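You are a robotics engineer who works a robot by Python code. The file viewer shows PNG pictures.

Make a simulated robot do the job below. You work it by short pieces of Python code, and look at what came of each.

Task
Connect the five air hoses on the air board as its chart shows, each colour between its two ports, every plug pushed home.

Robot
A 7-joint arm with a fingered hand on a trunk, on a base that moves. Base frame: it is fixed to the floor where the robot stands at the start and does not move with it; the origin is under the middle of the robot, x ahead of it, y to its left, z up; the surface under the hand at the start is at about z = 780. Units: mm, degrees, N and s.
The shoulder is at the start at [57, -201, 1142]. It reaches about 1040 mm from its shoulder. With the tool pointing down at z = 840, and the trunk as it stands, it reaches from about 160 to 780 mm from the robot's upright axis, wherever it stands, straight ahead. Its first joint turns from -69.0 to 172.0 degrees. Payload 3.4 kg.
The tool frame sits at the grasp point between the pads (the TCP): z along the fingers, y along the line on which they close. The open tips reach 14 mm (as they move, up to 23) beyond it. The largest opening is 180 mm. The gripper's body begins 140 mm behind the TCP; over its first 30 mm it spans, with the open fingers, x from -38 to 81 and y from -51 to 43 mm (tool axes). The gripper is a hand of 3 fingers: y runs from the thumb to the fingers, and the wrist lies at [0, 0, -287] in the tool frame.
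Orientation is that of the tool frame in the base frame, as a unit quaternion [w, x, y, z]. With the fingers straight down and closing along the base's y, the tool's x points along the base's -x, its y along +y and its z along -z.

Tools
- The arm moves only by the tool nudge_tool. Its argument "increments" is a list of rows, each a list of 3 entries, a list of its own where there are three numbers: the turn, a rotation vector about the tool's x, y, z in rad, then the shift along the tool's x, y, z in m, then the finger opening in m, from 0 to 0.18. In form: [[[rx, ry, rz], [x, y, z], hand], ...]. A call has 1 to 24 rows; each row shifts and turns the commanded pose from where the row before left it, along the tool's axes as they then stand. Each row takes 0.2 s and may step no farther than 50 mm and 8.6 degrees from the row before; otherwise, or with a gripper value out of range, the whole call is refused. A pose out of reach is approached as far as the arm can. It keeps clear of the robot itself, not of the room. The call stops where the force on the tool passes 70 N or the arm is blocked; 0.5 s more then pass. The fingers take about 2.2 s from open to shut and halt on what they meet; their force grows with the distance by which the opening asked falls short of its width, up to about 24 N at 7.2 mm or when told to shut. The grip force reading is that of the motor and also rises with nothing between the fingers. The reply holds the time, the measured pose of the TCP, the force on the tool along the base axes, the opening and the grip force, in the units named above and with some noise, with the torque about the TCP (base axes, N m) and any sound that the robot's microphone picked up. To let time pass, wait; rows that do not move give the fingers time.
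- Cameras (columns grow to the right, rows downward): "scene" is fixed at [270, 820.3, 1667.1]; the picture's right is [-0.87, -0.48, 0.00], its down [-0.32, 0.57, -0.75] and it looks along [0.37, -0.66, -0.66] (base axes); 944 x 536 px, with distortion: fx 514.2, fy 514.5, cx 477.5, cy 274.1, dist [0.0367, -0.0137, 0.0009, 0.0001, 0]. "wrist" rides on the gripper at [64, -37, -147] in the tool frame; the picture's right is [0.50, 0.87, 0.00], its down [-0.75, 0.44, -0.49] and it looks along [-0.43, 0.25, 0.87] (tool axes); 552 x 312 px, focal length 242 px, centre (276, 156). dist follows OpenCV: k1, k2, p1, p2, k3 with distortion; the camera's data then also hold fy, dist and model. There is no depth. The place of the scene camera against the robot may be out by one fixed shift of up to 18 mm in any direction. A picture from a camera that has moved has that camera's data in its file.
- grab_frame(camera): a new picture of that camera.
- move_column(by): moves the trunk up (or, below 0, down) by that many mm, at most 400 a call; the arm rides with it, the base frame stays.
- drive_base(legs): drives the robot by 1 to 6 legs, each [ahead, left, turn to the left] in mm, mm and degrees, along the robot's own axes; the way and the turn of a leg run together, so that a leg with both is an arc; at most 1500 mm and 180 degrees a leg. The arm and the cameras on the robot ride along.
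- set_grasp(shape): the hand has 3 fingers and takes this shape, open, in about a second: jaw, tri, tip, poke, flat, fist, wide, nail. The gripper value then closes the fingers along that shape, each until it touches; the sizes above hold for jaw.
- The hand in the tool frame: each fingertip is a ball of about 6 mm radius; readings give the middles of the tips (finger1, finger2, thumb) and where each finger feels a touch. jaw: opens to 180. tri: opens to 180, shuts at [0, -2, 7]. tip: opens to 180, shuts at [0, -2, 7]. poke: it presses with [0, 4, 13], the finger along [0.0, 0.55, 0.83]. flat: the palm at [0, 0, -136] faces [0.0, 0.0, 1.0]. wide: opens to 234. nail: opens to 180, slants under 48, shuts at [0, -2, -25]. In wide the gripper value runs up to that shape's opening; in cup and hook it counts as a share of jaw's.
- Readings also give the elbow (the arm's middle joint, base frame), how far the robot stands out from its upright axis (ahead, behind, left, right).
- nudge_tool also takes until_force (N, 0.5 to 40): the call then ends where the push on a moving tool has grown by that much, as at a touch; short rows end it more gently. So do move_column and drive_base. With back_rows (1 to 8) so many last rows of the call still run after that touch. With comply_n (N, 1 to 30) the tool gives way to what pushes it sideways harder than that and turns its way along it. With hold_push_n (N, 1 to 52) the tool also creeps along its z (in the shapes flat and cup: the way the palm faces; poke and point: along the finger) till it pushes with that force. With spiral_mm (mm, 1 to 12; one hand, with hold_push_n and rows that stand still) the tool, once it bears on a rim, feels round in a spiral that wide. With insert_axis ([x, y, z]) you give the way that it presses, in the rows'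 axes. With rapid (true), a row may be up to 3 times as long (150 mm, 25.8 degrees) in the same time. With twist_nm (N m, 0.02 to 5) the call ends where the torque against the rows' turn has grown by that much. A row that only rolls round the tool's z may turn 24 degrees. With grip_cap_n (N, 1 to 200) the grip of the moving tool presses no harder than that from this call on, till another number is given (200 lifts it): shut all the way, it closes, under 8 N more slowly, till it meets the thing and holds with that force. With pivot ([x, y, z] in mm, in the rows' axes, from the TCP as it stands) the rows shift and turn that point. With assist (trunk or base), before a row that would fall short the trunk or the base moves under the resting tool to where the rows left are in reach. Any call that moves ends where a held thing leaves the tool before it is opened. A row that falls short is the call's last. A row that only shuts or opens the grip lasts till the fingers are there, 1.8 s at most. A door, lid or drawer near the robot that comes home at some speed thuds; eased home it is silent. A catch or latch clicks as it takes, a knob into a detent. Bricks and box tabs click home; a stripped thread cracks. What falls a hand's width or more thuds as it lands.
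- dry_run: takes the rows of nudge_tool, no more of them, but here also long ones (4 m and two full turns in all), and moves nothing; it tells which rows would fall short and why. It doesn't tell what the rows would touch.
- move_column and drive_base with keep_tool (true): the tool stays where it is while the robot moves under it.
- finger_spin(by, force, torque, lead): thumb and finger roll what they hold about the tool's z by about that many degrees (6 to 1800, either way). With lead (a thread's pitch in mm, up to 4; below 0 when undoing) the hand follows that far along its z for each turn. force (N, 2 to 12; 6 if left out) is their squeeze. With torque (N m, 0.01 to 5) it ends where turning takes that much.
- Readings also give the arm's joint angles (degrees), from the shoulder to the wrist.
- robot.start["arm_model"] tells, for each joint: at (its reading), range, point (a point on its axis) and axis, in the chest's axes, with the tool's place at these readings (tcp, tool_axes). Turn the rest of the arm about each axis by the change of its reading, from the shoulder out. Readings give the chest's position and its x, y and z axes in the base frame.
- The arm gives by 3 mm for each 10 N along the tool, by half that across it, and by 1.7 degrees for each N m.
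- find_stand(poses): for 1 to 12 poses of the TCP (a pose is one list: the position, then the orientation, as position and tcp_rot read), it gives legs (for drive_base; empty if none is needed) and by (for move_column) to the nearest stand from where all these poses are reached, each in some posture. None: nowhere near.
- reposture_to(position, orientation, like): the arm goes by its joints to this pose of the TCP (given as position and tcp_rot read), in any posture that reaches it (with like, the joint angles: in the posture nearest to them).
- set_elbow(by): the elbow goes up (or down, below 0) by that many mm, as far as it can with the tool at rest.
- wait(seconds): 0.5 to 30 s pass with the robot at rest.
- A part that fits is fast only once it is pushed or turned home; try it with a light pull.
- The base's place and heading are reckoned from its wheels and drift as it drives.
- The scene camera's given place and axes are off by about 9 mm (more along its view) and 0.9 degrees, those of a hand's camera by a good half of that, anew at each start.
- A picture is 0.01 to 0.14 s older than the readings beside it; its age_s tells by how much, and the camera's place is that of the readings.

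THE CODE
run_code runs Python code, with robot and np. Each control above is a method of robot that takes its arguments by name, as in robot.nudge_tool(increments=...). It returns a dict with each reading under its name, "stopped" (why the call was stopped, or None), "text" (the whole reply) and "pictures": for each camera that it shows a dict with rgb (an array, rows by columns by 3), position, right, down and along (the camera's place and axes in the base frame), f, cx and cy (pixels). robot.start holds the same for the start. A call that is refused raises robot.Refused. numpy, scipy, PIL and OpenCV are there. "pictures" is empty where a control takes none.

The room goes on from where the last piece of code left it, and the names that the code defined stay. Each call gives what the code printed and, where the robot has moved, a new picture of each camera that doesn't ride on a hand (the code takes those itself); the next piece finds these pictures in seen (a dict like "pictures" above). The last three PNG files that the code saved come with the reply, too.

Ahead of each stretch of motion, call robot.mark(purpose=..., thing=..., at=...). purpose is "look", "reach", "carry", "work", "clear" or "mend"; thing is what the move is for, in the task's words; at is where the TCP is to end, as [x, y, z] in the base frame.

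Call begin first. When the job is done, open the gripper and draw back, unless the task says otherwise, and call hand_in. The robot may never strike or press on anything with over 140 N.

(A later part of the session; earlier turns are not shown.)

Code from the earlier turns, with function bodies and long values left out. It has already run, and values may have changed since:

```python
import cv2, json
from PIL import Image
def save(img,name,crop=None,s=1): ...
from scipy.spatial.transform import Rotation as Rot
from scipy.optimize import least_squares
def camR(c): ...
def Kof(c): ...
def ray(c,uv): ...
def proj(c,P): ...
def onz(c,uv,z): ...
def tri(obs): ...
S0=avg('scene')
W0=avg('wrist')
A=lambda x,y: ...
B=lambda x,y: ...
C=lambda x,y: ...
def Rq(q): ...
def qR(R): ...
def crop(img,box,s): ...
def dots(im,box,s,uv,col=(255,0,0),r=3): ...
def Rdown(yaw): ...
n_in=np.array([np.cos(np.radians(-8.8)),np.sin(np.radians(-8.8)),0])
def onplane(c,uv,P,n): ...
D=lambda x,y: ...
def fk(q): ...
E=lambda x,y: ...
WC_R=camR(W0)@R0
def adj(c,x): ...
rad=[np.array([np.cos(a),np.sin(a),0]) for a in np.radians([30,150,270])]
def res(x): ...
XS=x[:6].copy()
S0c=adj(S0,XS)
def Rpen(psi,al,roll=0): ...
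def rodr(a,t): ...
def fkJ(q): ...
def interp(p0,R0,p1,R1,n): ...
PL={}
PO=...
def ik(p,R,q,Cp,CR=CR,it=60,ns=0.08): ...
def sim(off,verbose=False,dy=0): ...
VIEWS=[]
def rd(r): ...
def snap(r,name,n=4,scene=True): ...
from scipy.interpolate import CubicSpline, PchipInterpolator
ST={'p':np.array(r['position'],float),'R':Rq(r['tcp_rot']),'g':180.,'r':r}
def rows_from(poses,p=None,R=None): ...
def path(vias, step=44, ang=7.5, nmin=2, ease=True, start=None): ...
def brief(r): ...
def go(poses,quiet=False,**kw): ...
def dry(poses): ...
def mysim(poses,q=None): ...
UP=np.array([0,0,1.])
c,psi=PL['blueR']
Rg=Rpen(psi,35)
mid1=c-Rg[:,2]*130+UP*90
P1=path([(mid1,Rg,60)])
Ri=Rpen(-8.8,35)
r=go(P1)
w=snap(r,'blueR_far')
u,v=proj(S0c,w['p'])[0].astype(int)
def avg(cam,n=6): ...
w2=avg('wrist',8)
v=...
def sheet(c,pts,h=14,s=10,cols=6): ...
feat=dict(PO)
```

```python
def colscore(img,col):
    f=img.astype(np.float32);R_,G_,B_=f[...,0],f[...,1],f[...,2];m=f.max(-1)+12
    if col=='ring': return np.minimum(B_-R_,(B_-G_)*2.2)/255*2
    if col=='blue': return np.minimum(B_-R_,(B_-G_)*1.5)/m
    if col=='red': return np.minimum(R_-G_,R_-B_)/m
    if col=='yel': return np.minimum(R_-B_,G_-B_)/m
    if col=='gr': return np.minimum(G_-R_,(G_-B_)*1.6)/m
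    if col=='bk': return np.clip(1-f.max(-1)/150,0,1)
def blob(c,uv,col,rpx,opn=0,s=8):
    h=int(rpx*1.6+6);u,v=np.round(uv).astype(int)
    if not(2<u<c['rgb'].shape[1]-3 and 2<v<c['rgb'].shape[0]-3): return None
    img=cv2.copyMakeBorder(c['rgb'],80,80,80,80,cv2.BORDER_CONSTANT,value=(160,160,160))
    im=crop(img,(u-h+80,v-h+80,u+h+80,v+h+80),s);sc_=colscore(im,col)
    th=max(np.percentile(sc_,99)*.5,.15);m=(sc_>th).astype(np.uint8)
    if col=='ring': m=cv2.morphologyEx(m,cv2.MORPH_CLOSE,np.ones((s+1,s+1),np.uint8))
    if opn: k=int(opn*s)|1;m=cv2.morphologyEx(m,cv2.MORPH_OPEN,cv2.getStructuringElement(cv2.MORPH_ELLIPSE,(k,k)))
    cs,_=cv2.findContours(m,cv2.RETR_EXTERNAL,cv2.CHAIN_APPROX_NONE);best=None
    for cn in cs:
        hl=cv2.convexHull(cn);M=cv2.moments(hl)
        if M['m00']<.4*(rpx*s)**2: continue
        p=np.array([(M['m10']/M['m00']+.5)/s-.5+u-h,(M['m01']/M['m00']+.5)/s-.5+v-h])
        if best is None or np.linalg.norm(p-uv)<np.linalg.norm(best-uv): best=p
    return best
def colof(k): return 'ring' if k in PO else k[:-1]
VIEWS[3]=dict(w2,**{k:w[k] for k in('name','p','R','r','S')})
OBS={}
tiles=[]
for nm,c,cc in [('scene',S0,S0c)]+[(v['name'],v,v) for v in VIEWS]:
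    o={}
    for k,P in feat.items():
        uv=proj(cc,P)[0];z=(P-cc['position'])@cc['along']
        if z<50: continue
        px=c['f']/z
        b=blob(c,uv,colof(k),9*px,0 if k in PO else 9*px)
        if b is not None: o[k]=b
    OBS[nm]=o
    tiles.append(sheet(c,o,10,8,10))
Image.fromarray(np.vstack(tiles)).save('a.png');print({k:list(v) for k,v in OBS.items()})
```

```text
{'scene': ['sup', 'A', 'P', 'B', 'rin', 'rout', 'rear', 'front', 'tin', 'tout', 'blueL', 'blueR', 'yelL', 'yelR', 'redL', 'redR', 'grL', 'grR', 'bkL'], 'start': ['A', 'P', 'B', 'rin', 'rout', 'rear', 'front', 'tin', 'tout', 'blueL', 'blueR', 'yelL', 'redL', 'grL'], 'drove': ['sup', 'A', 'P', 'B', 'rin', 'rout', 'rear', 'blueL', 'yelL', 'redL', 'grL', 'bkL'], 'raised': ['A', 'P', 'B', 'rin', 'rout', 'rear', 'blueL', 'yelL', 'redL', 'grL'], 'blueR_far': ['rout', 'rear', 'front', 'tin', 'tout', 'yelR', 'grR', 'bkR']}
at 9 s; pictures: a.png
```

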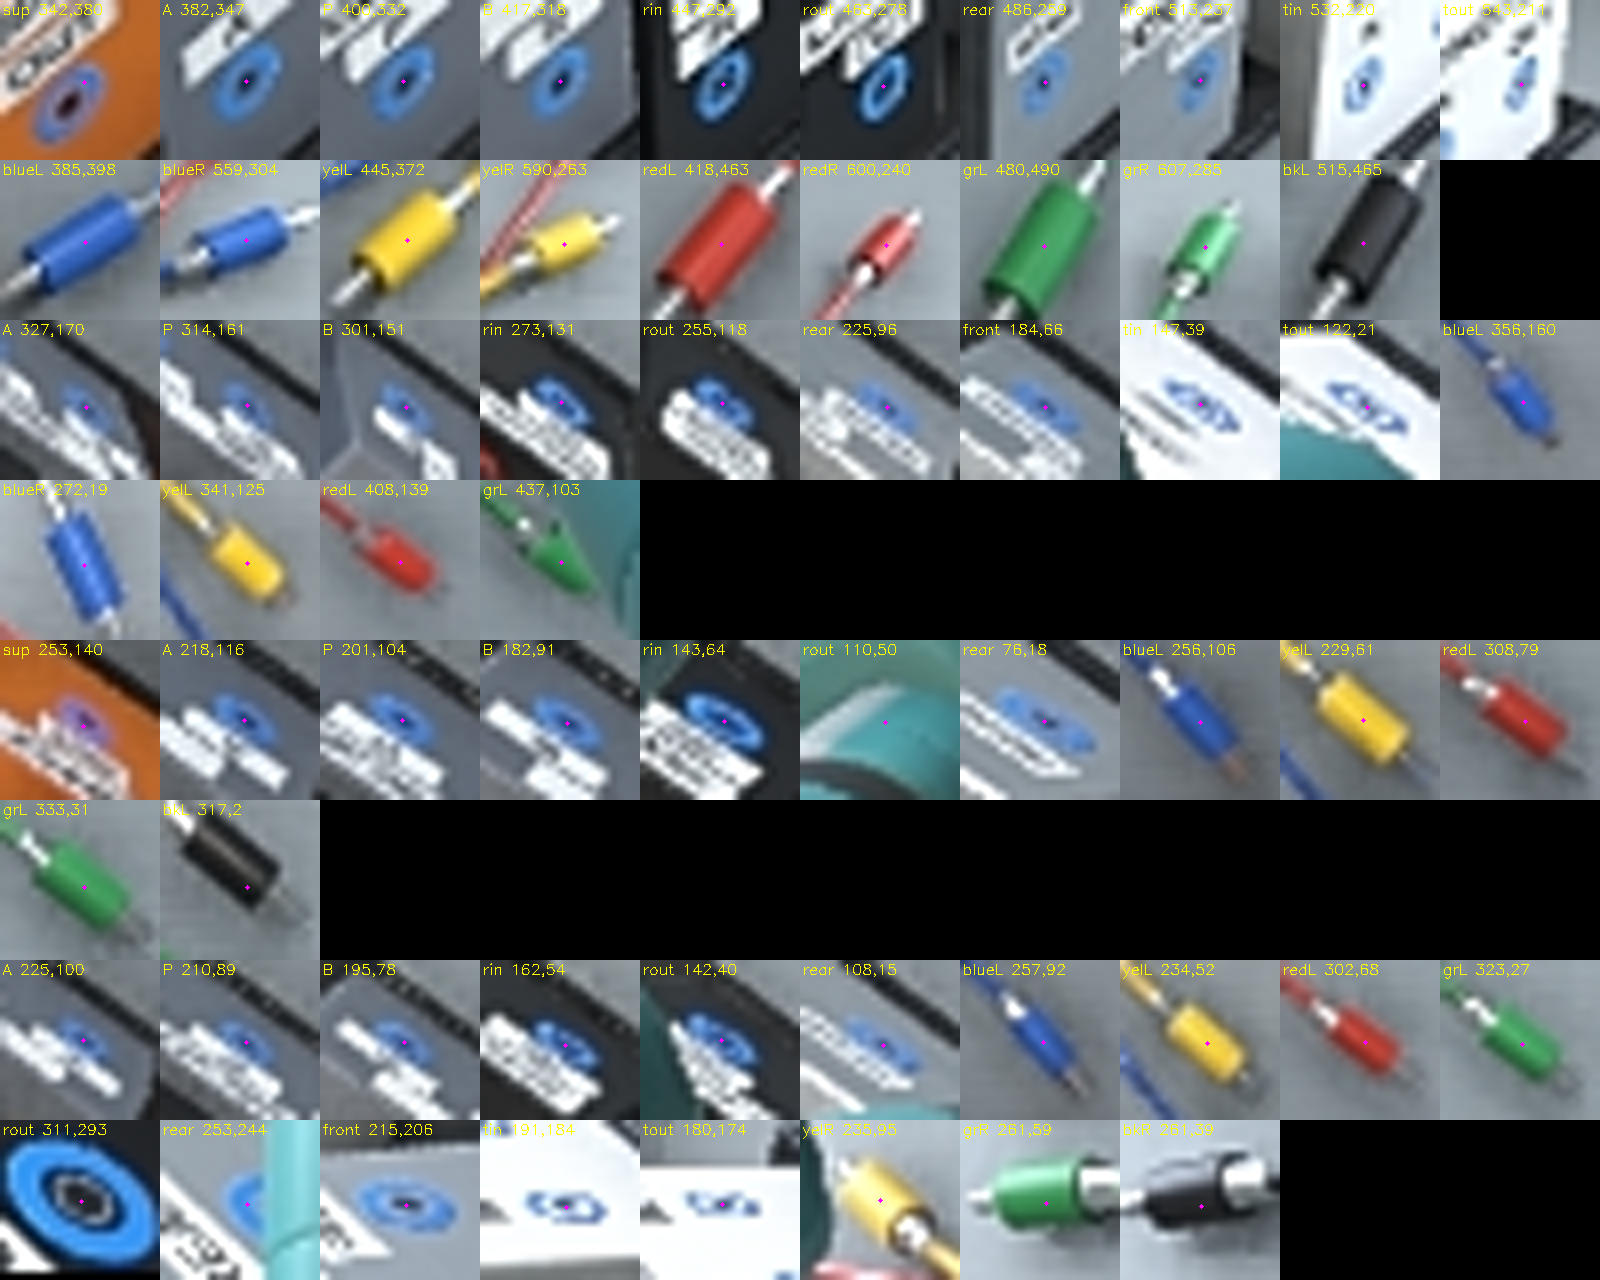

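```python
OBS['scene']['sup']=np.array([350.1,392.4]);OBS['scene']['bkR']=np.array(B(1057,272))
for a,b in [('start','grL'),('drove','rout'),('drove','bkL'),('blueR_far','rear')]: OBS[a].pop(b)
OBS['blueR_far'].update(bkR=np.array([269.3,47.8]),grR=np.array([270.8,67.9]),blueR=np.array([317.2,115.7]))
F=lambda x,y:np.array(C(x,y))
OBS['drove'].update(corner=F(984,151),chartBL=F(536,446),chartTL=F(408,771),bkL=F(815,23))
OBS['raised'].update(corner=F(941,133),chartBL=F(558,383),chartTL=F(477,592),bkL=F(796,23))
OBS['start'].update(chartBL=F(829,575),chartBR=F(345,270))
OBS['blueR_far'].update(chartBR=F(362,653))
OBS['scene'].update(chartBL=np.array(A(205,972)),chartBR=np.array(A(868,497)),chartTL=np.array(A(76,434)))
feat.update(corner=np.array([420,585,780.]),chartBL=np.array([871,314,929.]),chartBR=np.array([786,-245,929.]),chartTL=np.array([871,314,1235.]))
PORTS=list(PO)
def wadj(c,x):
    # x: shift (3) and turn (3) in the camera's own axes
    c2=dict(c);Rm=camR(c);c2['position']=c['position']+Rm.T@x[:3]
    c2['right'],c2['down'],c2['along']=Rot.from_rotvec(x[3:6]).as_matrix().T@Rm;return c2
def drift(c,d):
    c2=dict(c);Rz=Rot.from_rotvec([0,0,d[2]]).as_matrix();c2['position']=Rz@c['position']+[d[0],d[1],0]
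    for k in('right','down','along'): c2[k]=Rz@c[k]
    return c2
def fproj(c,P):
    q=(np.atleast_2d(P)-c['position'])@camR(c).T
    if 'dist' in c: return proj(c,P)
    return q[:,:2]/q[:,2:]*c['f']+[c['cx'],c['cy']]
def BA(extra=None,verbose=True):
    global XS,XW,S0c,ZP,BOARD,n_in
    VD={v['name']:v for v in VIEWS}
    ks=[k for k in feat if sum(k in o for o in OBS.values())>=1]
    def cams(x):
        d={'scene':adj(S0,x[:6])}
        for nm in OBS:
            if nm!='scene': d[nm]=wadj(VD[nm],x[6:12])
        d['start']=drift(d['start'],x[12:15]);return d
    def res(x,rep=False):
        cs=cams(x);Ps=dict(zip(ks,x[19:].reshape(-1,3)))
        r=list(x[:3]/8)+list(x[3:6]/0.01)+list(x[6:9]/3)+list(x[9:12]/0.006)+list(x[12:15]/[6,8,.008])
        for nm,o in OBS.items():
            if not o: continue
            e=fproj(cs[nm],np.array([Ps[k] for k in o]))-np.array(list(o.values()))
            if rep: print(nm,{k:tuple(np.round(v,1).tolist()) for k,v in zip(o,e) if np.linalg.norm(v)>.7},'rms',np.sqrt((e**2).mean()).round(2))
            r+=list((e/np.array([[.3] if k in PORTS else [.5] for k in o])).ravel())
        n=np.array([np.cos(x[17]),np.sin(x[17]),0])
        for k in ks:
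            if k in PORTS: r+=[(Ps[k][2]-x[15])/.3,(Ps[k]@n-x[18])/.3]
            elif k[-1] in'LR' and k[:5]!='chart': r.append((Ps[k][2]-x[16])/.5)
        if extra: r+=list(extra(x))
        return np.array(r)
    x0=np.r_[XS,XW,0,0,0,826,786,np.radians(-8.7),722,np.concatenate([feat[k] for k in ks])]
    sc_=np.ones(len(x0));sc_[[3,4,5,9,10,11,14,17]]=.002
    s=least_squares(res,x0,x_scale=sc_,loss='soft_l1',f_scale=2);x=s.x
    sd=np.sqrt(np.diag(np.linalg.inv(s.jac.T@s.jac)))
    XS=x[:6];XW=x[6:12];S0c=adj(S0,XS);ZP=x[16];BOARD=x[[15,17,18]];n_in=np.array([np.cos(x[17]),np.sin(x[17]),0])
    for k,P in zip(ks,x[19:].reshape(-1,3)): feat[k]=P
    if verbose:
        res(x,True)
        print('scene',x[:3],np.degrees(x[3:6]),'wrist',x[6:9],sd[6:9],np.degrees(x[9:12]),np.degrees(sd[9:12]),'drift',x[12:14],np.degrees(x[14]))
        print('zport',x[15],sd[15],'zplug',x[16],sd[16],'yaw',np.degrees(x[17]),'d',x[18],sd[18])
        for k in ks: print(k,feat[k],end='; ')
XW=np.zeros(6);BA()
```

```text
scene {'blueR': (-0.7, -0.5), 'bkL': (0.7, -0.6)} rms 0.22
start {} rms 0.17
drove {} rms 0.2
raised {'chartTL': (-0.6, 0.4), 'bkL': (0.2, 0.8)} rms 0.26
blueR_far {} rms 0.17
scene [ 14.91 -14.91 -16.71] [-0.51  0.19  0.86] wrist [1.59 0.59 3.13] [2.47 2.65 0.87] [-0.18 -0.13 -0.11] [0.1  0.1  0.08] drift [7.09 2.41] 0.289877956220989
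zport 826.9470346271751 2.837480580506648 zplug 786.5232246456519 3.0618105737647228 yaw -8.293606849371212 d 727.743964973926 3.285683556705678
sup [793.87 400.03 827.03]; A [777.37 287.97 826.95]; P [769.86 236.49 826.92]; B [762.35 185.14 826.95]; rin [747.52  83.05 826.93]; rout [738.96  24.04 826.88]; rear [725.76 -66.85 826.93]; front [ 708.83 -182.3   826.98]; tin [ 695.34 -275.09  826.96]; tout [ 687.33 -330.09  826.96]; blueL [718.61 364.22 786.58]; blueR [522.4  -54.31 786.44]; yelL [649.39 250.82 786.58]; yelR [ 507.27 -231.51  786.57]; redL [586.96 444.66 786.71]; redR [ 516.5  -336.69  786.52]; grL [468.12 431.42 786.53]; grR [ 442.86 -171.3   786.51]; bkL [435.85 359.28 786.33]; bkR [ 405.7  -184.23  786.45]; corner [440.38 556.81 798.78]; chartBL [871.78 312.5  928.45]; chartBR [ 792.15 -241.33  928.83]; chartTL [ 873.58  312.06 1228.6 ];
at 9 s; pictures: none, as the robot has not moved
```

```python
from scipy.ndimage import map_coordinates
WC_p=np.array([64.1,-37.0,-147.0])
WC_R=Rot.from_matrix(np.mean([camR(v)@v['R'] for v in VIEWS],0)).as_matrix();print(WC_R*1000)
def toolpose(c):
    R=camR(c).T@WC_R; return c['position']-R@WC_p,R
def toolcam(xw):
    return wadj({'position':WC_p,'right':WC_R[0],'down':WC_R[1],'along':WC_R[2],'f':W0['f'],'cx':276.,'cy':156.},xw)
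TH=np.linspace(0,2*np.pi,48,endpoint=False)
def padpts(tip,i,pp):
    Rb,ob,z0,z1,ch,rn,zn=pp;e=rad[i];t=np.cross([0,0,1.],e);circ=np.outer(np.cos(TH),e)+np.outer(np.sin(TH),t);Z=np.array([0,0,1.]);P=[]
    for rr,z in((Rb-ch,z0),(Rb,z0+ch),(Rb,z1-ch),(Rb-ch,z1)): P.append(tip+e*ob+circ*rr+Z*z)
    for a in np.radians([0,30,60,85]): P.append(tip+circ*rn*np.cos(a)+Z*(zn+rn*np.sin(a)))
    P.append(tip+circ*rn+Z*(z0+2))
    return np.vstack(P)
def tealness(img):
    f=img.astype(np.float32);return np.minimum(f[...,1],f[...,2]*1.05)-f[...,0]
def padedges(v,xw,pp,rng=3):
    tc=toolcam(xw);T=tealness(v['rgb'])/(v['rgb'].max(-1)+10.);out=[]
    for i,tip in enumerate(np.array(v['r']['fingertips'])):
        uv=fproj(tc,padpts(tip,i,pp));h=cv2.convexHull(uv.astype(np.float32))[:,0];cen=h.mean(0)
        for a in np.linspace(0,2*np.pi,60,endpoint=False):
            n=np.array([np.cos(a),np.sin(a)]);k=np.argmax(h@n);p=h[k]
            ts=np.linspace(-rng-1,rng+1,41);q=p+np.outer(ts,n);val=map_coordinates(T,[q[:,1],q[:,0]],order=1)
            if val[:4].mean()>.25 and abs(val[-6:]).max()<.13:
                j=np.where(val>(val[:4].mean()+val[-4:].mean())/2)[0][-1];out.append((i,n,q[j]+n*.1))
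    return out
pp=np.array([12,6,-17,7,2,6,1.]);xw=XW.copy();PV=[VIEWS[1],VIEWS[2],VIEWS[3]]
def padfit(PV,xw,pp,its=(4,2.5,2)):
  for rng in its:
    ed=[padedges(v,xw,pp,rng) for v in PV]
    def res(x):
        tc=toolcam(np.r_[x[:3],x[10:13]]);r=[]
        for v,e in zip(PV,ed):
            U=[fproj(tc,padpts(tip,i,x[3:10])) for i,tip in enumerate(np.array(v['r']['fingertips']))]
            r+=[((U[i]@n).max()-q@n)/.5 for i,n,q in e]
        return np.r_[r,(x[10:13]-XW[3:])/.001,(x[8]-6)/.3,(x[9]-0.5)/.3,(x[2]-XW[2])/.9]
    s=least_squares(res,np.r_[xw[:3],pp,xw[3:]],loss='soft_l1',x_scale=np.r_[np.ones(10),.003,.003,.003]);xw=np.r_[s.x[:3],s.x[10:]];pp=s.x[3:10]
    print([len(e) for e in ed],xw[:3],np.degrees(xw[3:]),pp,np.sqrt((s.fun**2).mean())*.5)
  return xw,pp,ed
xw,pp,ed=padfit(PV,xw,pp)
def drawpads(im,v,xw,box,s):
    for i,tip in enumerate(np.array(v['r']['fingertips'])):
        uv=fproj(toolcam(xw),padpts(tip,i,pp));h=cv2.convexHull((((uv-box[:2])+.5)*s-.5).astype(np.int32));cv2.polylines(im,[h],True,(255,0,0),1)
box=(170,60,400,230);im=crop(VIEWS[3]['rgb'],box,6);drawpads(im,VIEWS[3],xw,np.array(box),6);dots(im,box,6,[q for _,_,q in ed[2]],(255,255,0),2);Image.fromarray(im).save('a.png')
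```

```text
[[ 500.94  865.48   -0.74]
 [-753.34  435.61 -492.68]
 [-426.08  247.36  870.21]]
[97, 88, 89] [1.52 3.33 2.43] [-0.01 -0.56  0.05] [ 11.12   6.83 -17.22   4.65   1.67   6.09   0.55] 1.2866397468610615
[136, 127, 84] [2.7  4.45 0.41] [-0.04 -0.97 -0.  ] [ 11.19   6.75 -17.39   0.88  -0.     5.06   0.58] 0.770724757234351
[139, 128, 85] [2.71 4.51 0.4 ] [-0.   -0.98 -0.01] [ 11.28   6.7  -17.36   0.71  -0.     5.12   0.67] 0.7450355989193861
at 9 s; pictures: a.png
```

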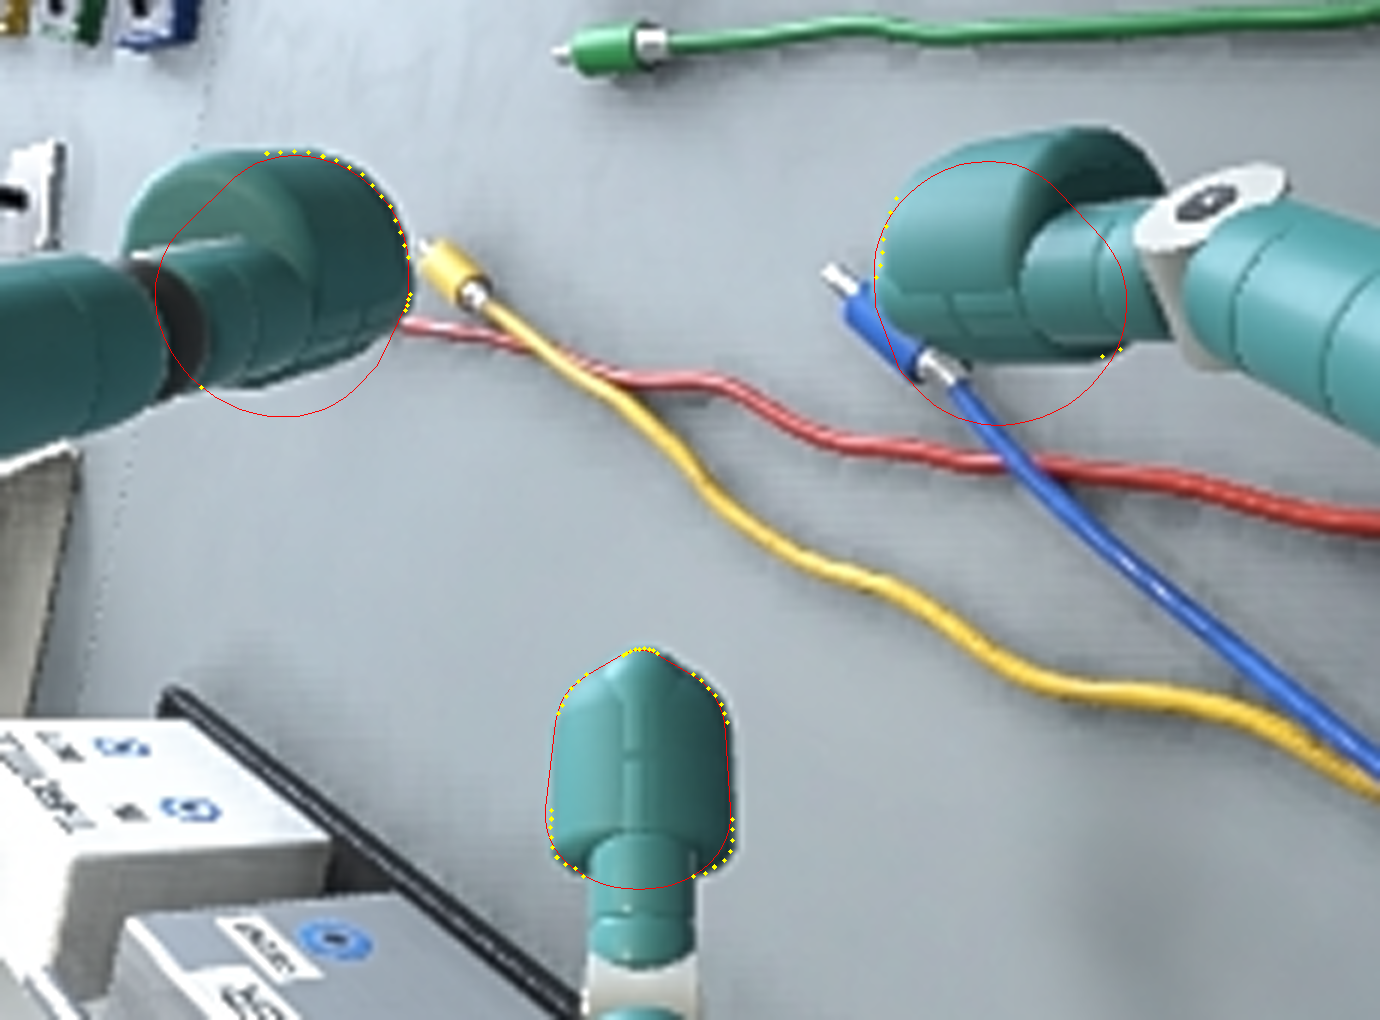

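```python
def padpts(tip,i,pp,tau):
    Rb,ob,z0,z1,ch,rn,zn=pp;e0=rad[i];Z0=np.array([0,0,1.]);t=np.cross(Z0,e0);ta=np.radians(tau)
    e=np.cos(ta)*e0+np.sin(ta)*Z0;Z=np.cos(ta)*Z0-np.sin(ta)*e0
    circ=np.outer(np.cos(TH),e)+np.outer(np.sin(TH),t);P=[]
    for rr,z in((Rb-ch,z0),(Rb,z0+ch),(Rb,z1-ch),(Rb-ch,z1)): P.append(tip+e*ob+circ*rr+Z*z)
    for a in np.radians([0,20,40,60,85]): P.append(tip+circ*rn*np.cos(a)+Z*(zn+rn*np.sin(a)))
    return np.vstack(P)
def padedges(v,xw,pp,rng=3):
    tc=toolcam(xw);T=tealness(v['rgb'])/(v['rgb'].max(-1)+10.);out=[]
    for i,tip in enumerate(np.array(v['r']['fingertips'])):
        uv=fproj(tc,padpts(tip,i,pp,v['tau']));h=cv2.convexHull(uv.astype(np.float32))[:,0]
        for a in np.linspace(0,2*np.pi,60,endpoint=False):
            n=np.array([np.cos(a),np.sin(a)]);k=np.argmax(h@n);p=h[k]
            ts=np.linspace(-rng-1,rng+1,41);q=p+np.outer(ts,n);val=map_coordinates(T,[q[:,1],q[:,0]],order=1)
            if val[:4].mean()>.25 and abs(val[-6:]).max()<.13:
                g=map_coordinates(v['rgb'][...,0].astype(float),[q[:,1],q[:,0]],order=1)
                if abs(g[-4:].mean()-g[:4].mean())>50: val=-g*np.sign(g[-4:].mean()-g[:4].mean())
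                j=np.where(val>(val[:4].mean()+val[-4:].mean())/2)[0][-1];out.append((i,n,q[j]+n*.1))
    return out
def padfit(PV,xw,pp,its=(4,3,2,2),sr=.001):
  for rng in its:
    ed=[padedges(v,xw,pp,rng) for v in PV]
    def res(x):
        tc=toolcam(np.r_[x[:3],x[10:13]]);r=[]
        for v,e,tau in zip(PV,ed,x[13:]):
            U=[fproj(tc,padpts(tip,i,x[3:10],tau)) for i,tip in enumerate(np.array(v['r']['fingertips']))]
            r+=[((U[i]@n).max()-q@n)/1. for i,n,q in e]
        return np.r_[r,(x[10:13]-XW[3:])/sr,(x[8]-6)/.2,(x[9]-0.)/.3,(x[2]-XW[2])/.9]
    s=least_squares(res,np.r_[xw[:3],pp,xw[3:],[v['tau'] for v in PV]],loss='soft_l1',x_scale=np.r_[np.ones(10),.003,.003,.003,np.ones(len(PV))]);xw=np.r_[s.x[:3],s.x[10:13]];pp=s.x[3:10]
    for v,t in zip(PV,s.x[13:]): v['tau']=t
    print([len(e) for e in ed],xw[:3],np.degrees(xw[3:]),pp,s.x[13:],np.sqrt((s.fun**2).mean()).round(2))
  return xw,pp,ed
PV=[VIEWS[2],VIEWS[3]];PV[0]['tau']=0;PV[1]['tau']=25
xw,pp,ed=padfit(PV,np.r_[2,2,3,XW[3:]],np.array([12,6,-17,2,2,6,0.]))
def drawpads(im,v,xw,box,s):
    for i,tip in enumerate(np.array(v['r']['fingertips'])):
        uv=fproj(toolcam(xw),padpts(tip,i,pp,v['tau']));h=cv2.convexHull((((uv-box[:2])+.5)*s-.5).astype(np.int32));cv2.polylines(im,[h],True,(255,0,0),1)
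for v,e,box,s,nm in((PV[1],ed[1],(170,60,400,230),6,'a.png'),(PV[0],ed[0],(80,20,480,280),4,'b.png')):
    im=crop(v['rgb'],box,s);drawpads(im,v,xw,np.array(box),s);dots(im,box,s,[q for _,_,q in e],(255,255,0),2);Image.fromarray(im).save(nm)
```

```text
[96, 122] [0.17 3.64 2.73] [-0.15 -0.16  0.39] [ 11.78   6.14 -19.8    3.07   3.9    5.82  -0.18] [-5.52 20.84] 1.31
[134, 118] [1.15 4.24 1.81] [-0.12 -0.55  0.19] [ 11.59   6.46 -24.07   6.75   7.     5.88  -0.18] [-6.79 18.52] 1.07
[132, 107] [1.15 4.63 1.39] [-0.05 -0.57  0.12] [ 11.53   6.77 -29.53  12.11  11.96   5.86  -0.24] [-7.54 17.13] 0.94
[128, 102] [1.05 4.82 1.52] [ 0.01 -0.54  0.08] [ 11.49   6.95 -26.6    9.39   8.86   5.88  -0.22] [-8.84 15.89] 0.91
at 9 s; pictures: a.png, b.png
```

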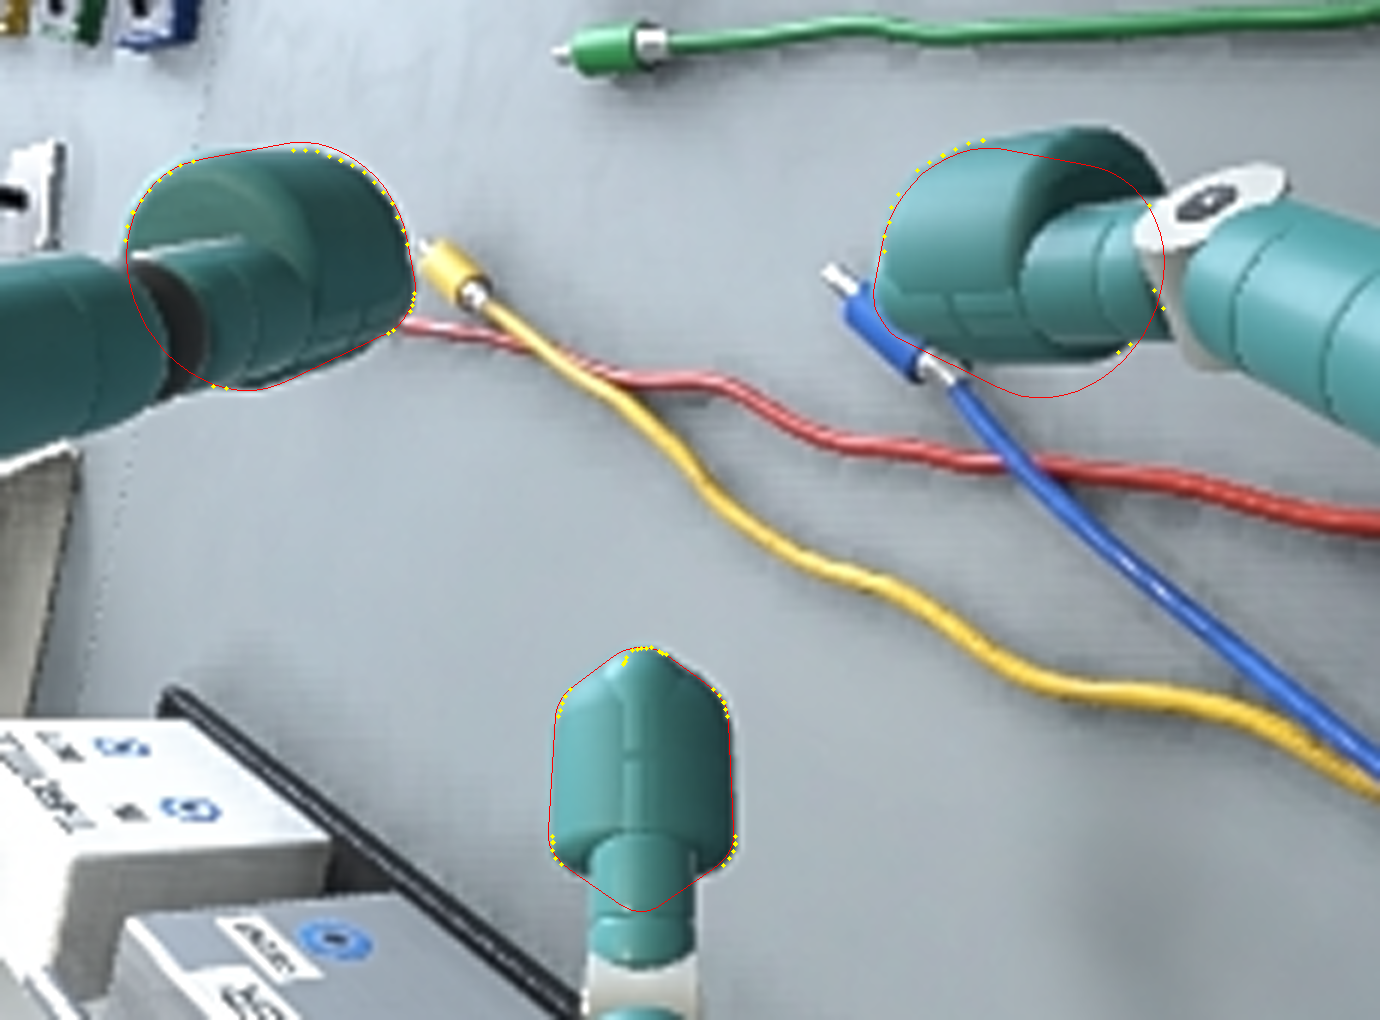

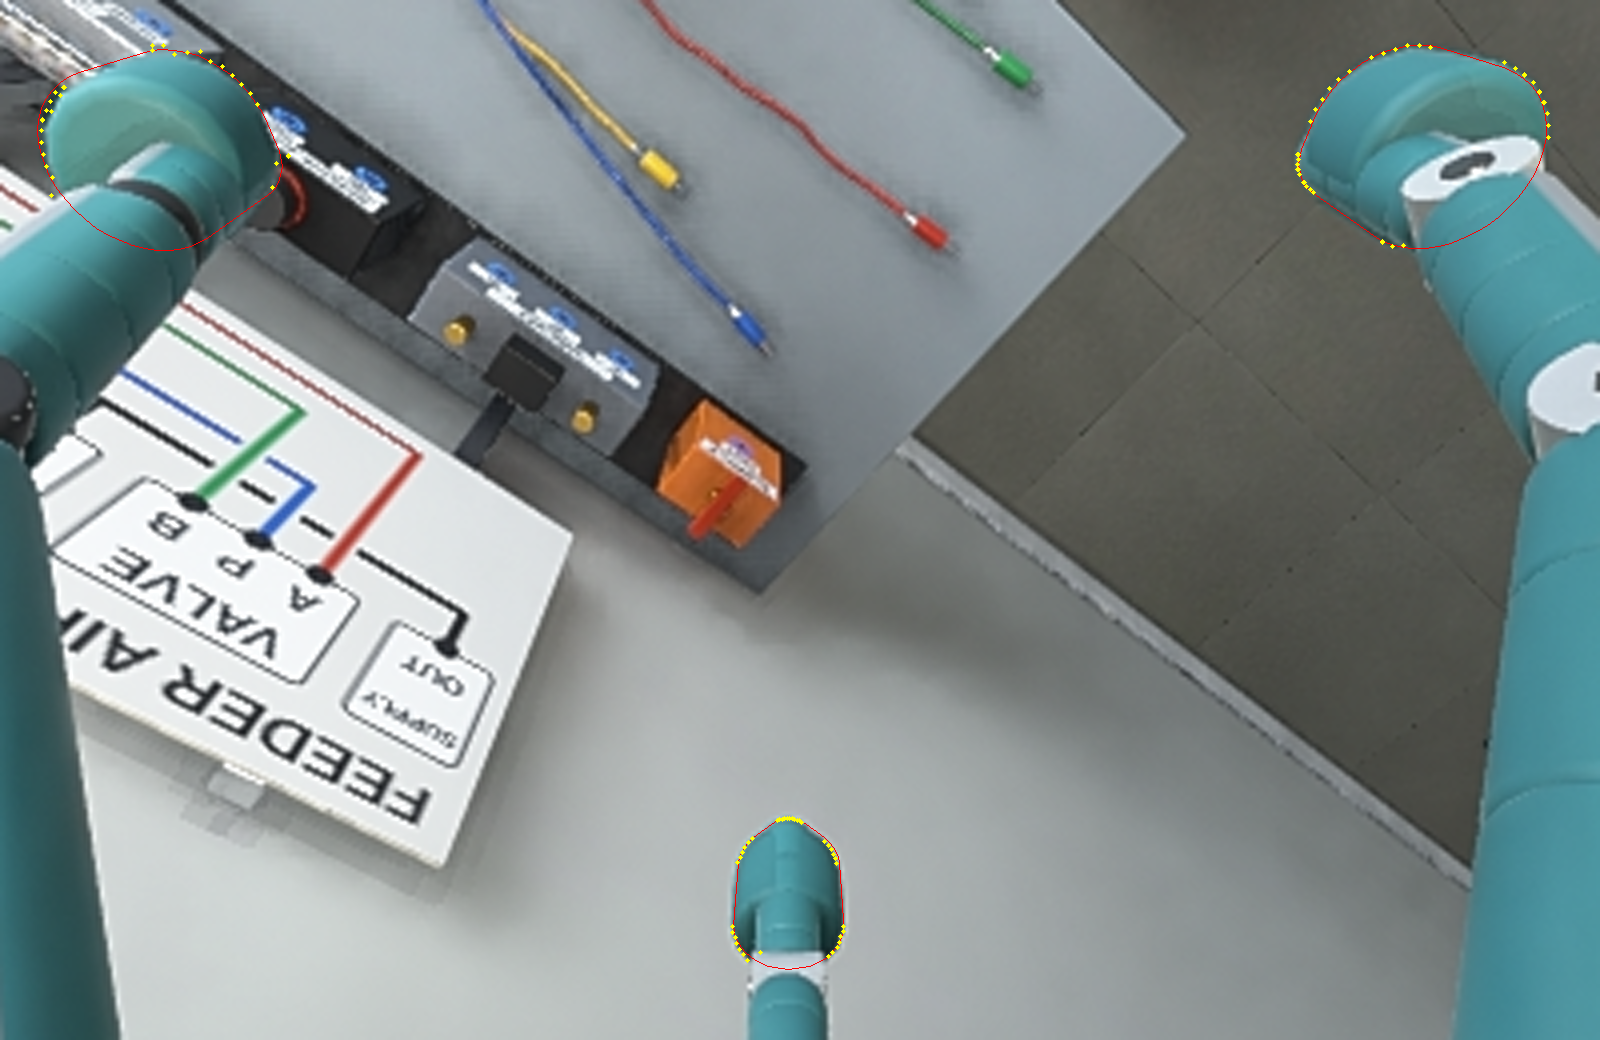

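```python
_pp=padpts
def padpts(tip,i,pp,tau,_f=_pp): return _f(tip,i,pp,tau[1] if i==2 else tau[0])
def padfit(PV,xw,pp,its=(4,3,2,1.5,1.5),sr=.0006):
  for rng in its:
    ed=[padedges(v,xw,pp,rng) for v in PV]
    def res(x):
        tc=toolcam(np.r_[x[:3],x[10:13]]);r=[]
        for v,e,tau in zip(PV,ed,x[13:].reshape(-1,2)):
            U=[fproj(tc,padpts(tip,i,x[3:10],tau)) for i,tip in enumerate(np.array(v['r']['fingertips']))]
            r+=[((U[i]@n).max()-q@n)/.7 for i,n,q in e]
        return np.r_[r,(x[10:13]-XW[3:])/sr,(x[8]-6)/.2,(x[9]-0.)/.3,(x[2]-XW[2])/.9,(x[7]-1.5)/.1]
    s=least_squares(res,np.r_[xw[:3],pp,xw[3:],np.ravel([v['tau'] for v in PV])],loss='soft_l1',x_scale=np.r_[np.ones(10),.003,.003,.003,np.ones(2*len(PV))]);xw=np.r_[s.x[:3],s.x[10:13]];pp=s.x[3:10]
    for v,t in zip(PV,s.x[13:].reshape(-1,2)): v['tau']=t
    print([len(e) for e in ed],xw[:3],np.degrees(xw[3:]),pp,s.x[13:],np.sqrt((s.fun**2).mean()).round(2))
  return xw,pp,ed
PV[0]['tau']=(-3,-8);PV[1]['tau']=(32,15)
xw,pp,ed=padfit(PV,np.r_[1.5,3,2,XW[3:]],np.array([12,6,-18,2,1.5,6,0.]))
for v,e,box,s,nm in((PV[1],ed[1],(170,60,400,230),6,'a.png'),(PV[0],ed[0],(80,20,480,280),4,'b.png')):
    im=crop(v['rgb'],box,s);drawpads(im,v,xw,np.array(box),s);dots(im,box,s,[q for _,_,q in e],(255,255,0),2);Image.fromarray(im).save(nm)
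```

```text
[120, 125] [0.07 3.73 2.52] [-0.15 -0.15  0.24] [ 11.46   6.62 -17.89   2.41   1.49   6.02  -0.1 ] [ -4.4  -12.01  13.28  18.61] 1.99
[137, 119] [-0.    4.37  2.15] [-0.12 -0.15  0.24] [ 11.4    6.27 -19.39   1.51   1.5    5.94  -0.23] [ -4.93 -11.41  16.14  18.07] 1.32
[133, 108] [0.   4.6  2.12] [-0.05 -0.15  0.19] [ 11.49   5.99 -19.77   1.1    1.5    5.98  -0.27] [ -4.39 -10.91  24.11  18.04] 0.98
[134, 114] [-0.02  4.64  2.08] [-0.07 -0.15  0.2 ] [ 11.48   5.92 -20.24   0.9    1.5    6.01  -0.34] [ -5.08 -11.06  29.27  18.1 ] 0.9
[133, 123] [-0.05  4.98  1.99] [-0.03 -0.14  0.2 ] [ 11.44   5.82 -20.92   0.47   1.52   6.07  -0.65] [ -5.64 -11.23  34.14  17.18] 0.92
at 9 s; pictures: a.png, b.png
```

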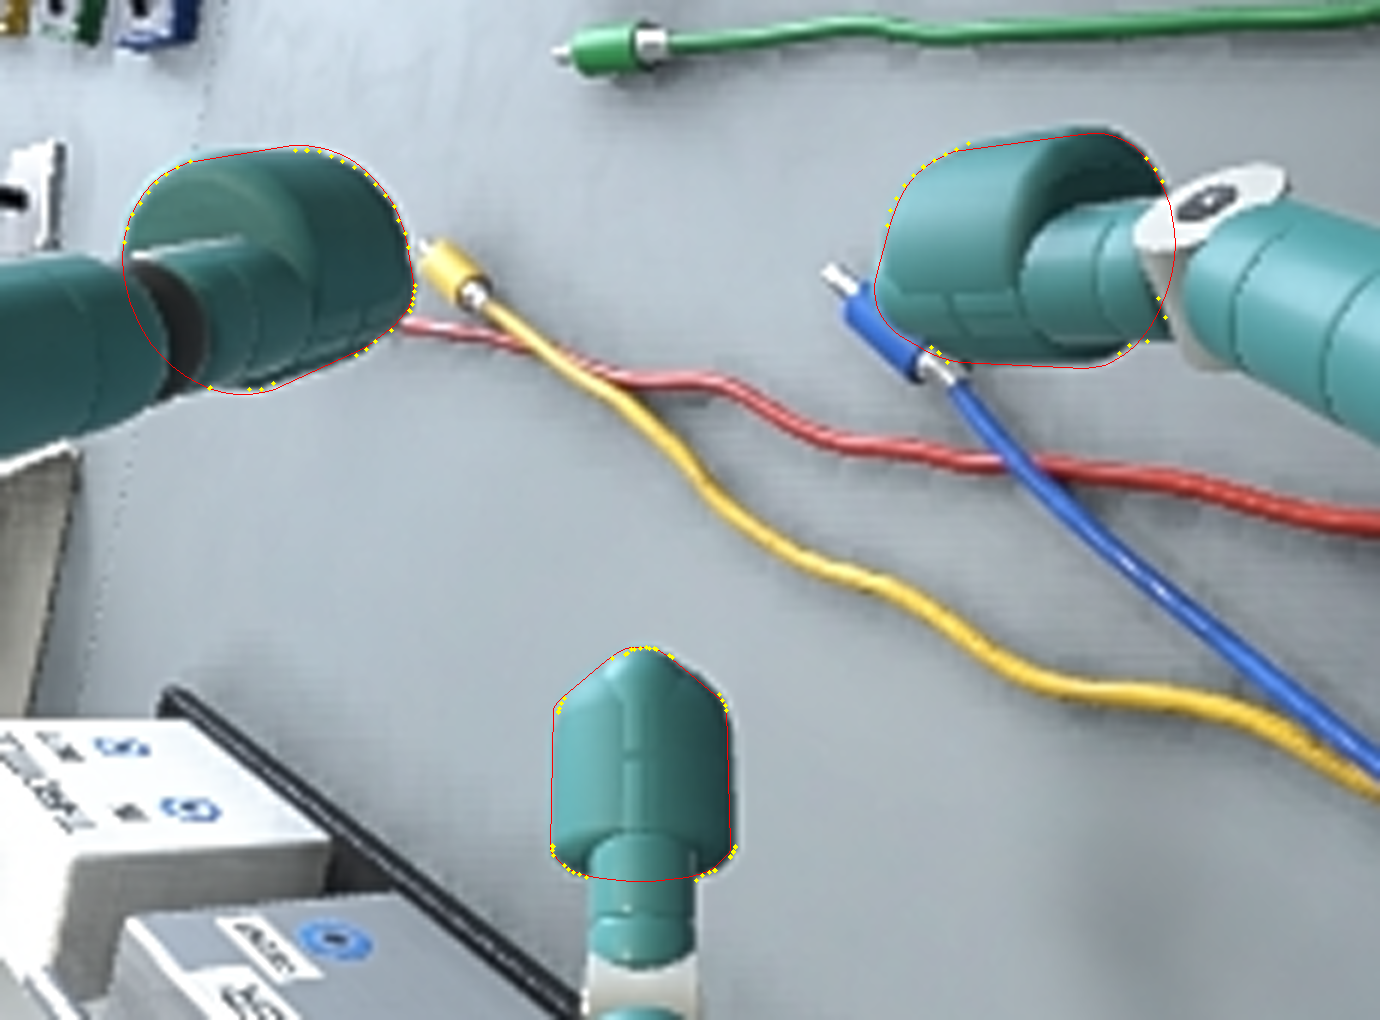

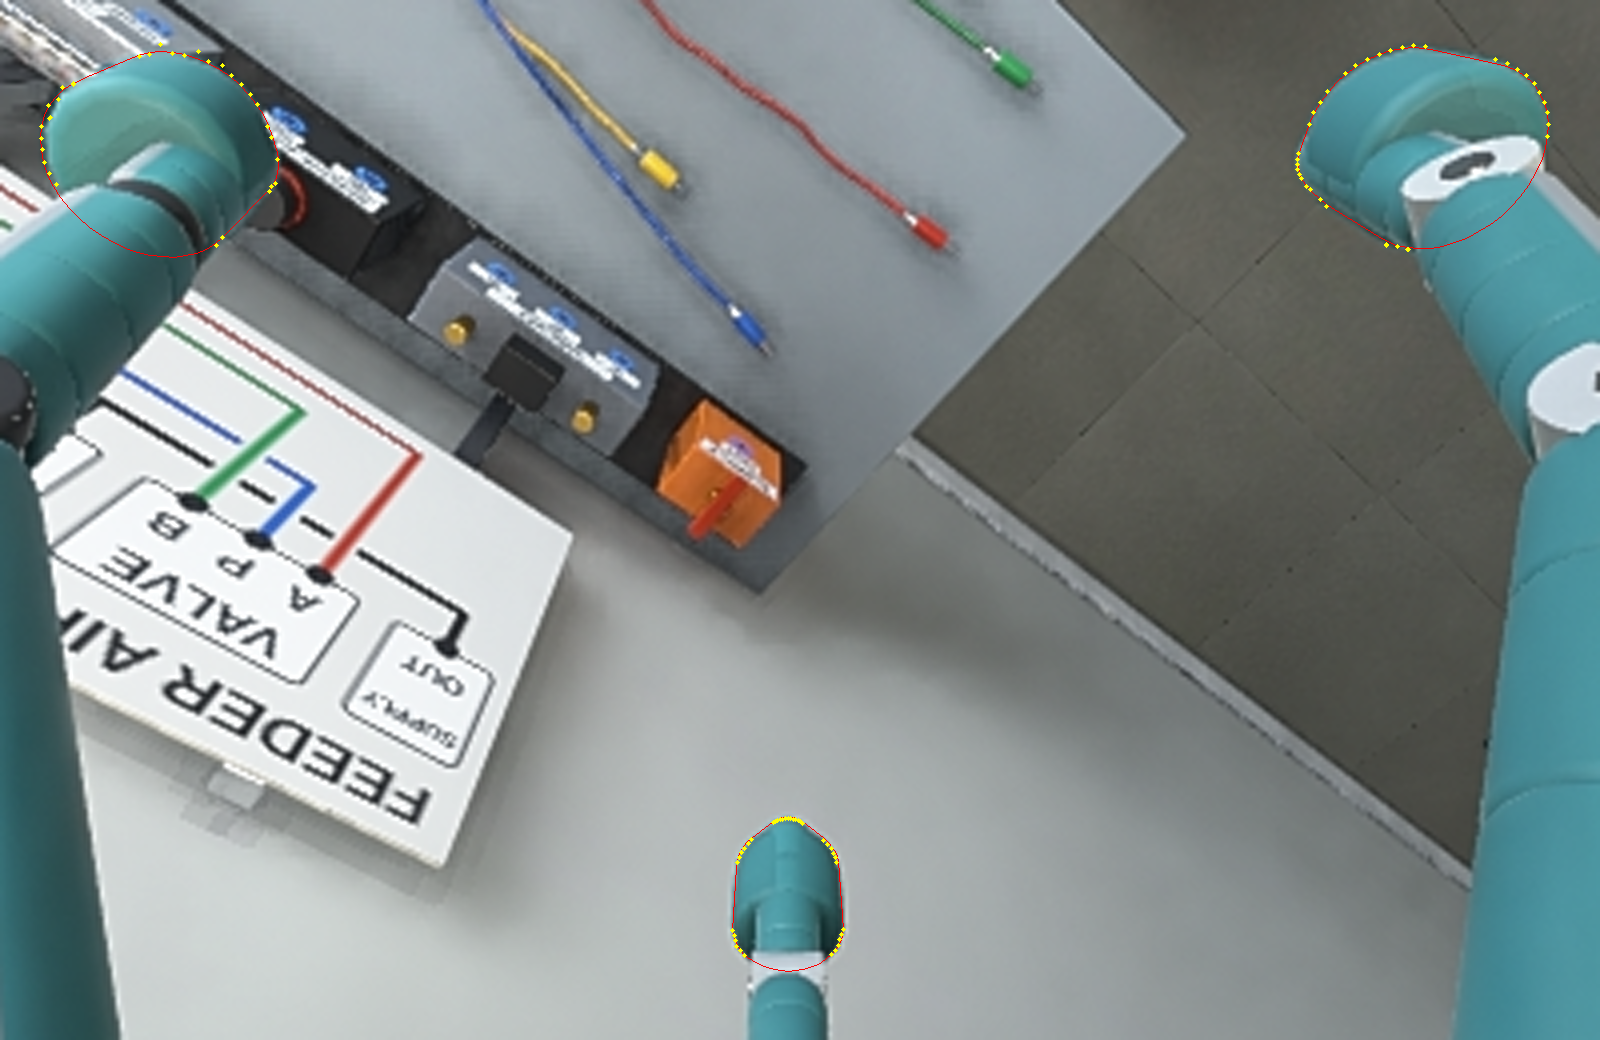

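```python
XWP=np.array([0.3,4.3,2.4])
ex=lambda x:(x[6:9]-XWP)/np.array([.7,.8,.8])
feat['corner']=np.array([420,580,780.])
BA(ex)
def ortho(c,cen,psi,z,W=120,H=80,s=6):
    d=np.array([np.cos(np.radians(psi)),np.sin(np.radians(psi)),0]);l=np.cross(UP,d)
    xs=np.arange(-W*s,W*s)/s;ys=-np.arange(-H*s,H*s)/s
    X,Y=np.meshgrid(xs,ys);P=np.r_[cen[:2],z]+X[...,None]*d+Y[...,None]*l
    uv=fproj(c,P.reshape(-1,3)).reshape(P.shape[0],P.shape[1],2).astype(np.float32)
    im=cv2.remap(c['rgb'],uv[...,0],uv[...,1],cv2.INTER_CUBIC)
    for a in range(-W//10*10,W+1,10):
        for b in range(-H//10*10,H+1,10): cv2.circle(im,(int((a+W)*s),int((H-b)*s)),2 if a*b else 3,(255,0,255),-1)
    return im
wc=wadj(VIEWS[3],XW)
Image.fromarray(np.vstack([ortho(wc,feat['blueR'],-122,ZP-2,110,55),ortho(S0c,feat['blueR'],-122,ZP-2,110,55)])).save('a.png')
Image.fromarray(ortho(S0c,np.array([560,50,0]),-90,ZP-3,480,260,1.6)).save('b.png')
```

```text
scene {'blueR': (-0.7, -0.5), 'bkL': (0.7, -0.6)} rms 0.22
start {} rms 0.17
drove {} rms 0.2
raised {'chartTL': (-0.6, 0.5), 'bkL': (0.3, 0.8)} rms 0.27
blueR_far {} rms 0.17
scene [ 16.95 -13.29 -14.08] [-0.51  0.17  0.89] wrist [0.28 4.03 2.69] [0.66 0.79 0.55] [-0.19 -0.14 -0.13] [0.09 0.09 0.07] drift [7.25 1.31] 0.29372131208723234
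zport 827.2154731089805 1.4014693070002822 zplug 786.6609156825158 1.5978912171486443 yaw -8.264133574505921 d 731.958189780159 1.4375028430854195
sup [797.96 400.71 827.3 ]; A [781.47 288.3  827.22]; P [773.96 236.67 827.19]; B [766.46 185.16 827.22]; rin [751.63  82.75 827.2 ]; rout [743.08  23.61 827.14]; rear [729.88 -67.63 827.2 ]; front [ 712.97 -183.41  827.24]; tin [ 699.49 -276.52  827.22]; tout [ 691.48 -331.71  827.22]; blueL [722.51 364.75 786.72]; blueR [525.89 -55.1  786.58]; yelL [653.13 250.99 786.72]; yelR [ 510.81 -232.84  786.71]; redL [590.41 445.37 786.85]; redR [ 520.14 -338.3   786.66]; grL [471.23 432.05 786.67]; grR [ 446.18 -172.49  786.65]; bkL [438.9  359.68 786.46]; bkR [ 408.91 -185.47  786.59]; corner [443.59 556.86 801.01]; chartBL [876.1  312.97 929.12]; chartBR [ 796.63 -242.64  929.35]; chartTL [ 877.7   312.57 1230.25];
at 9 s; pictures: a.png, b.png
```

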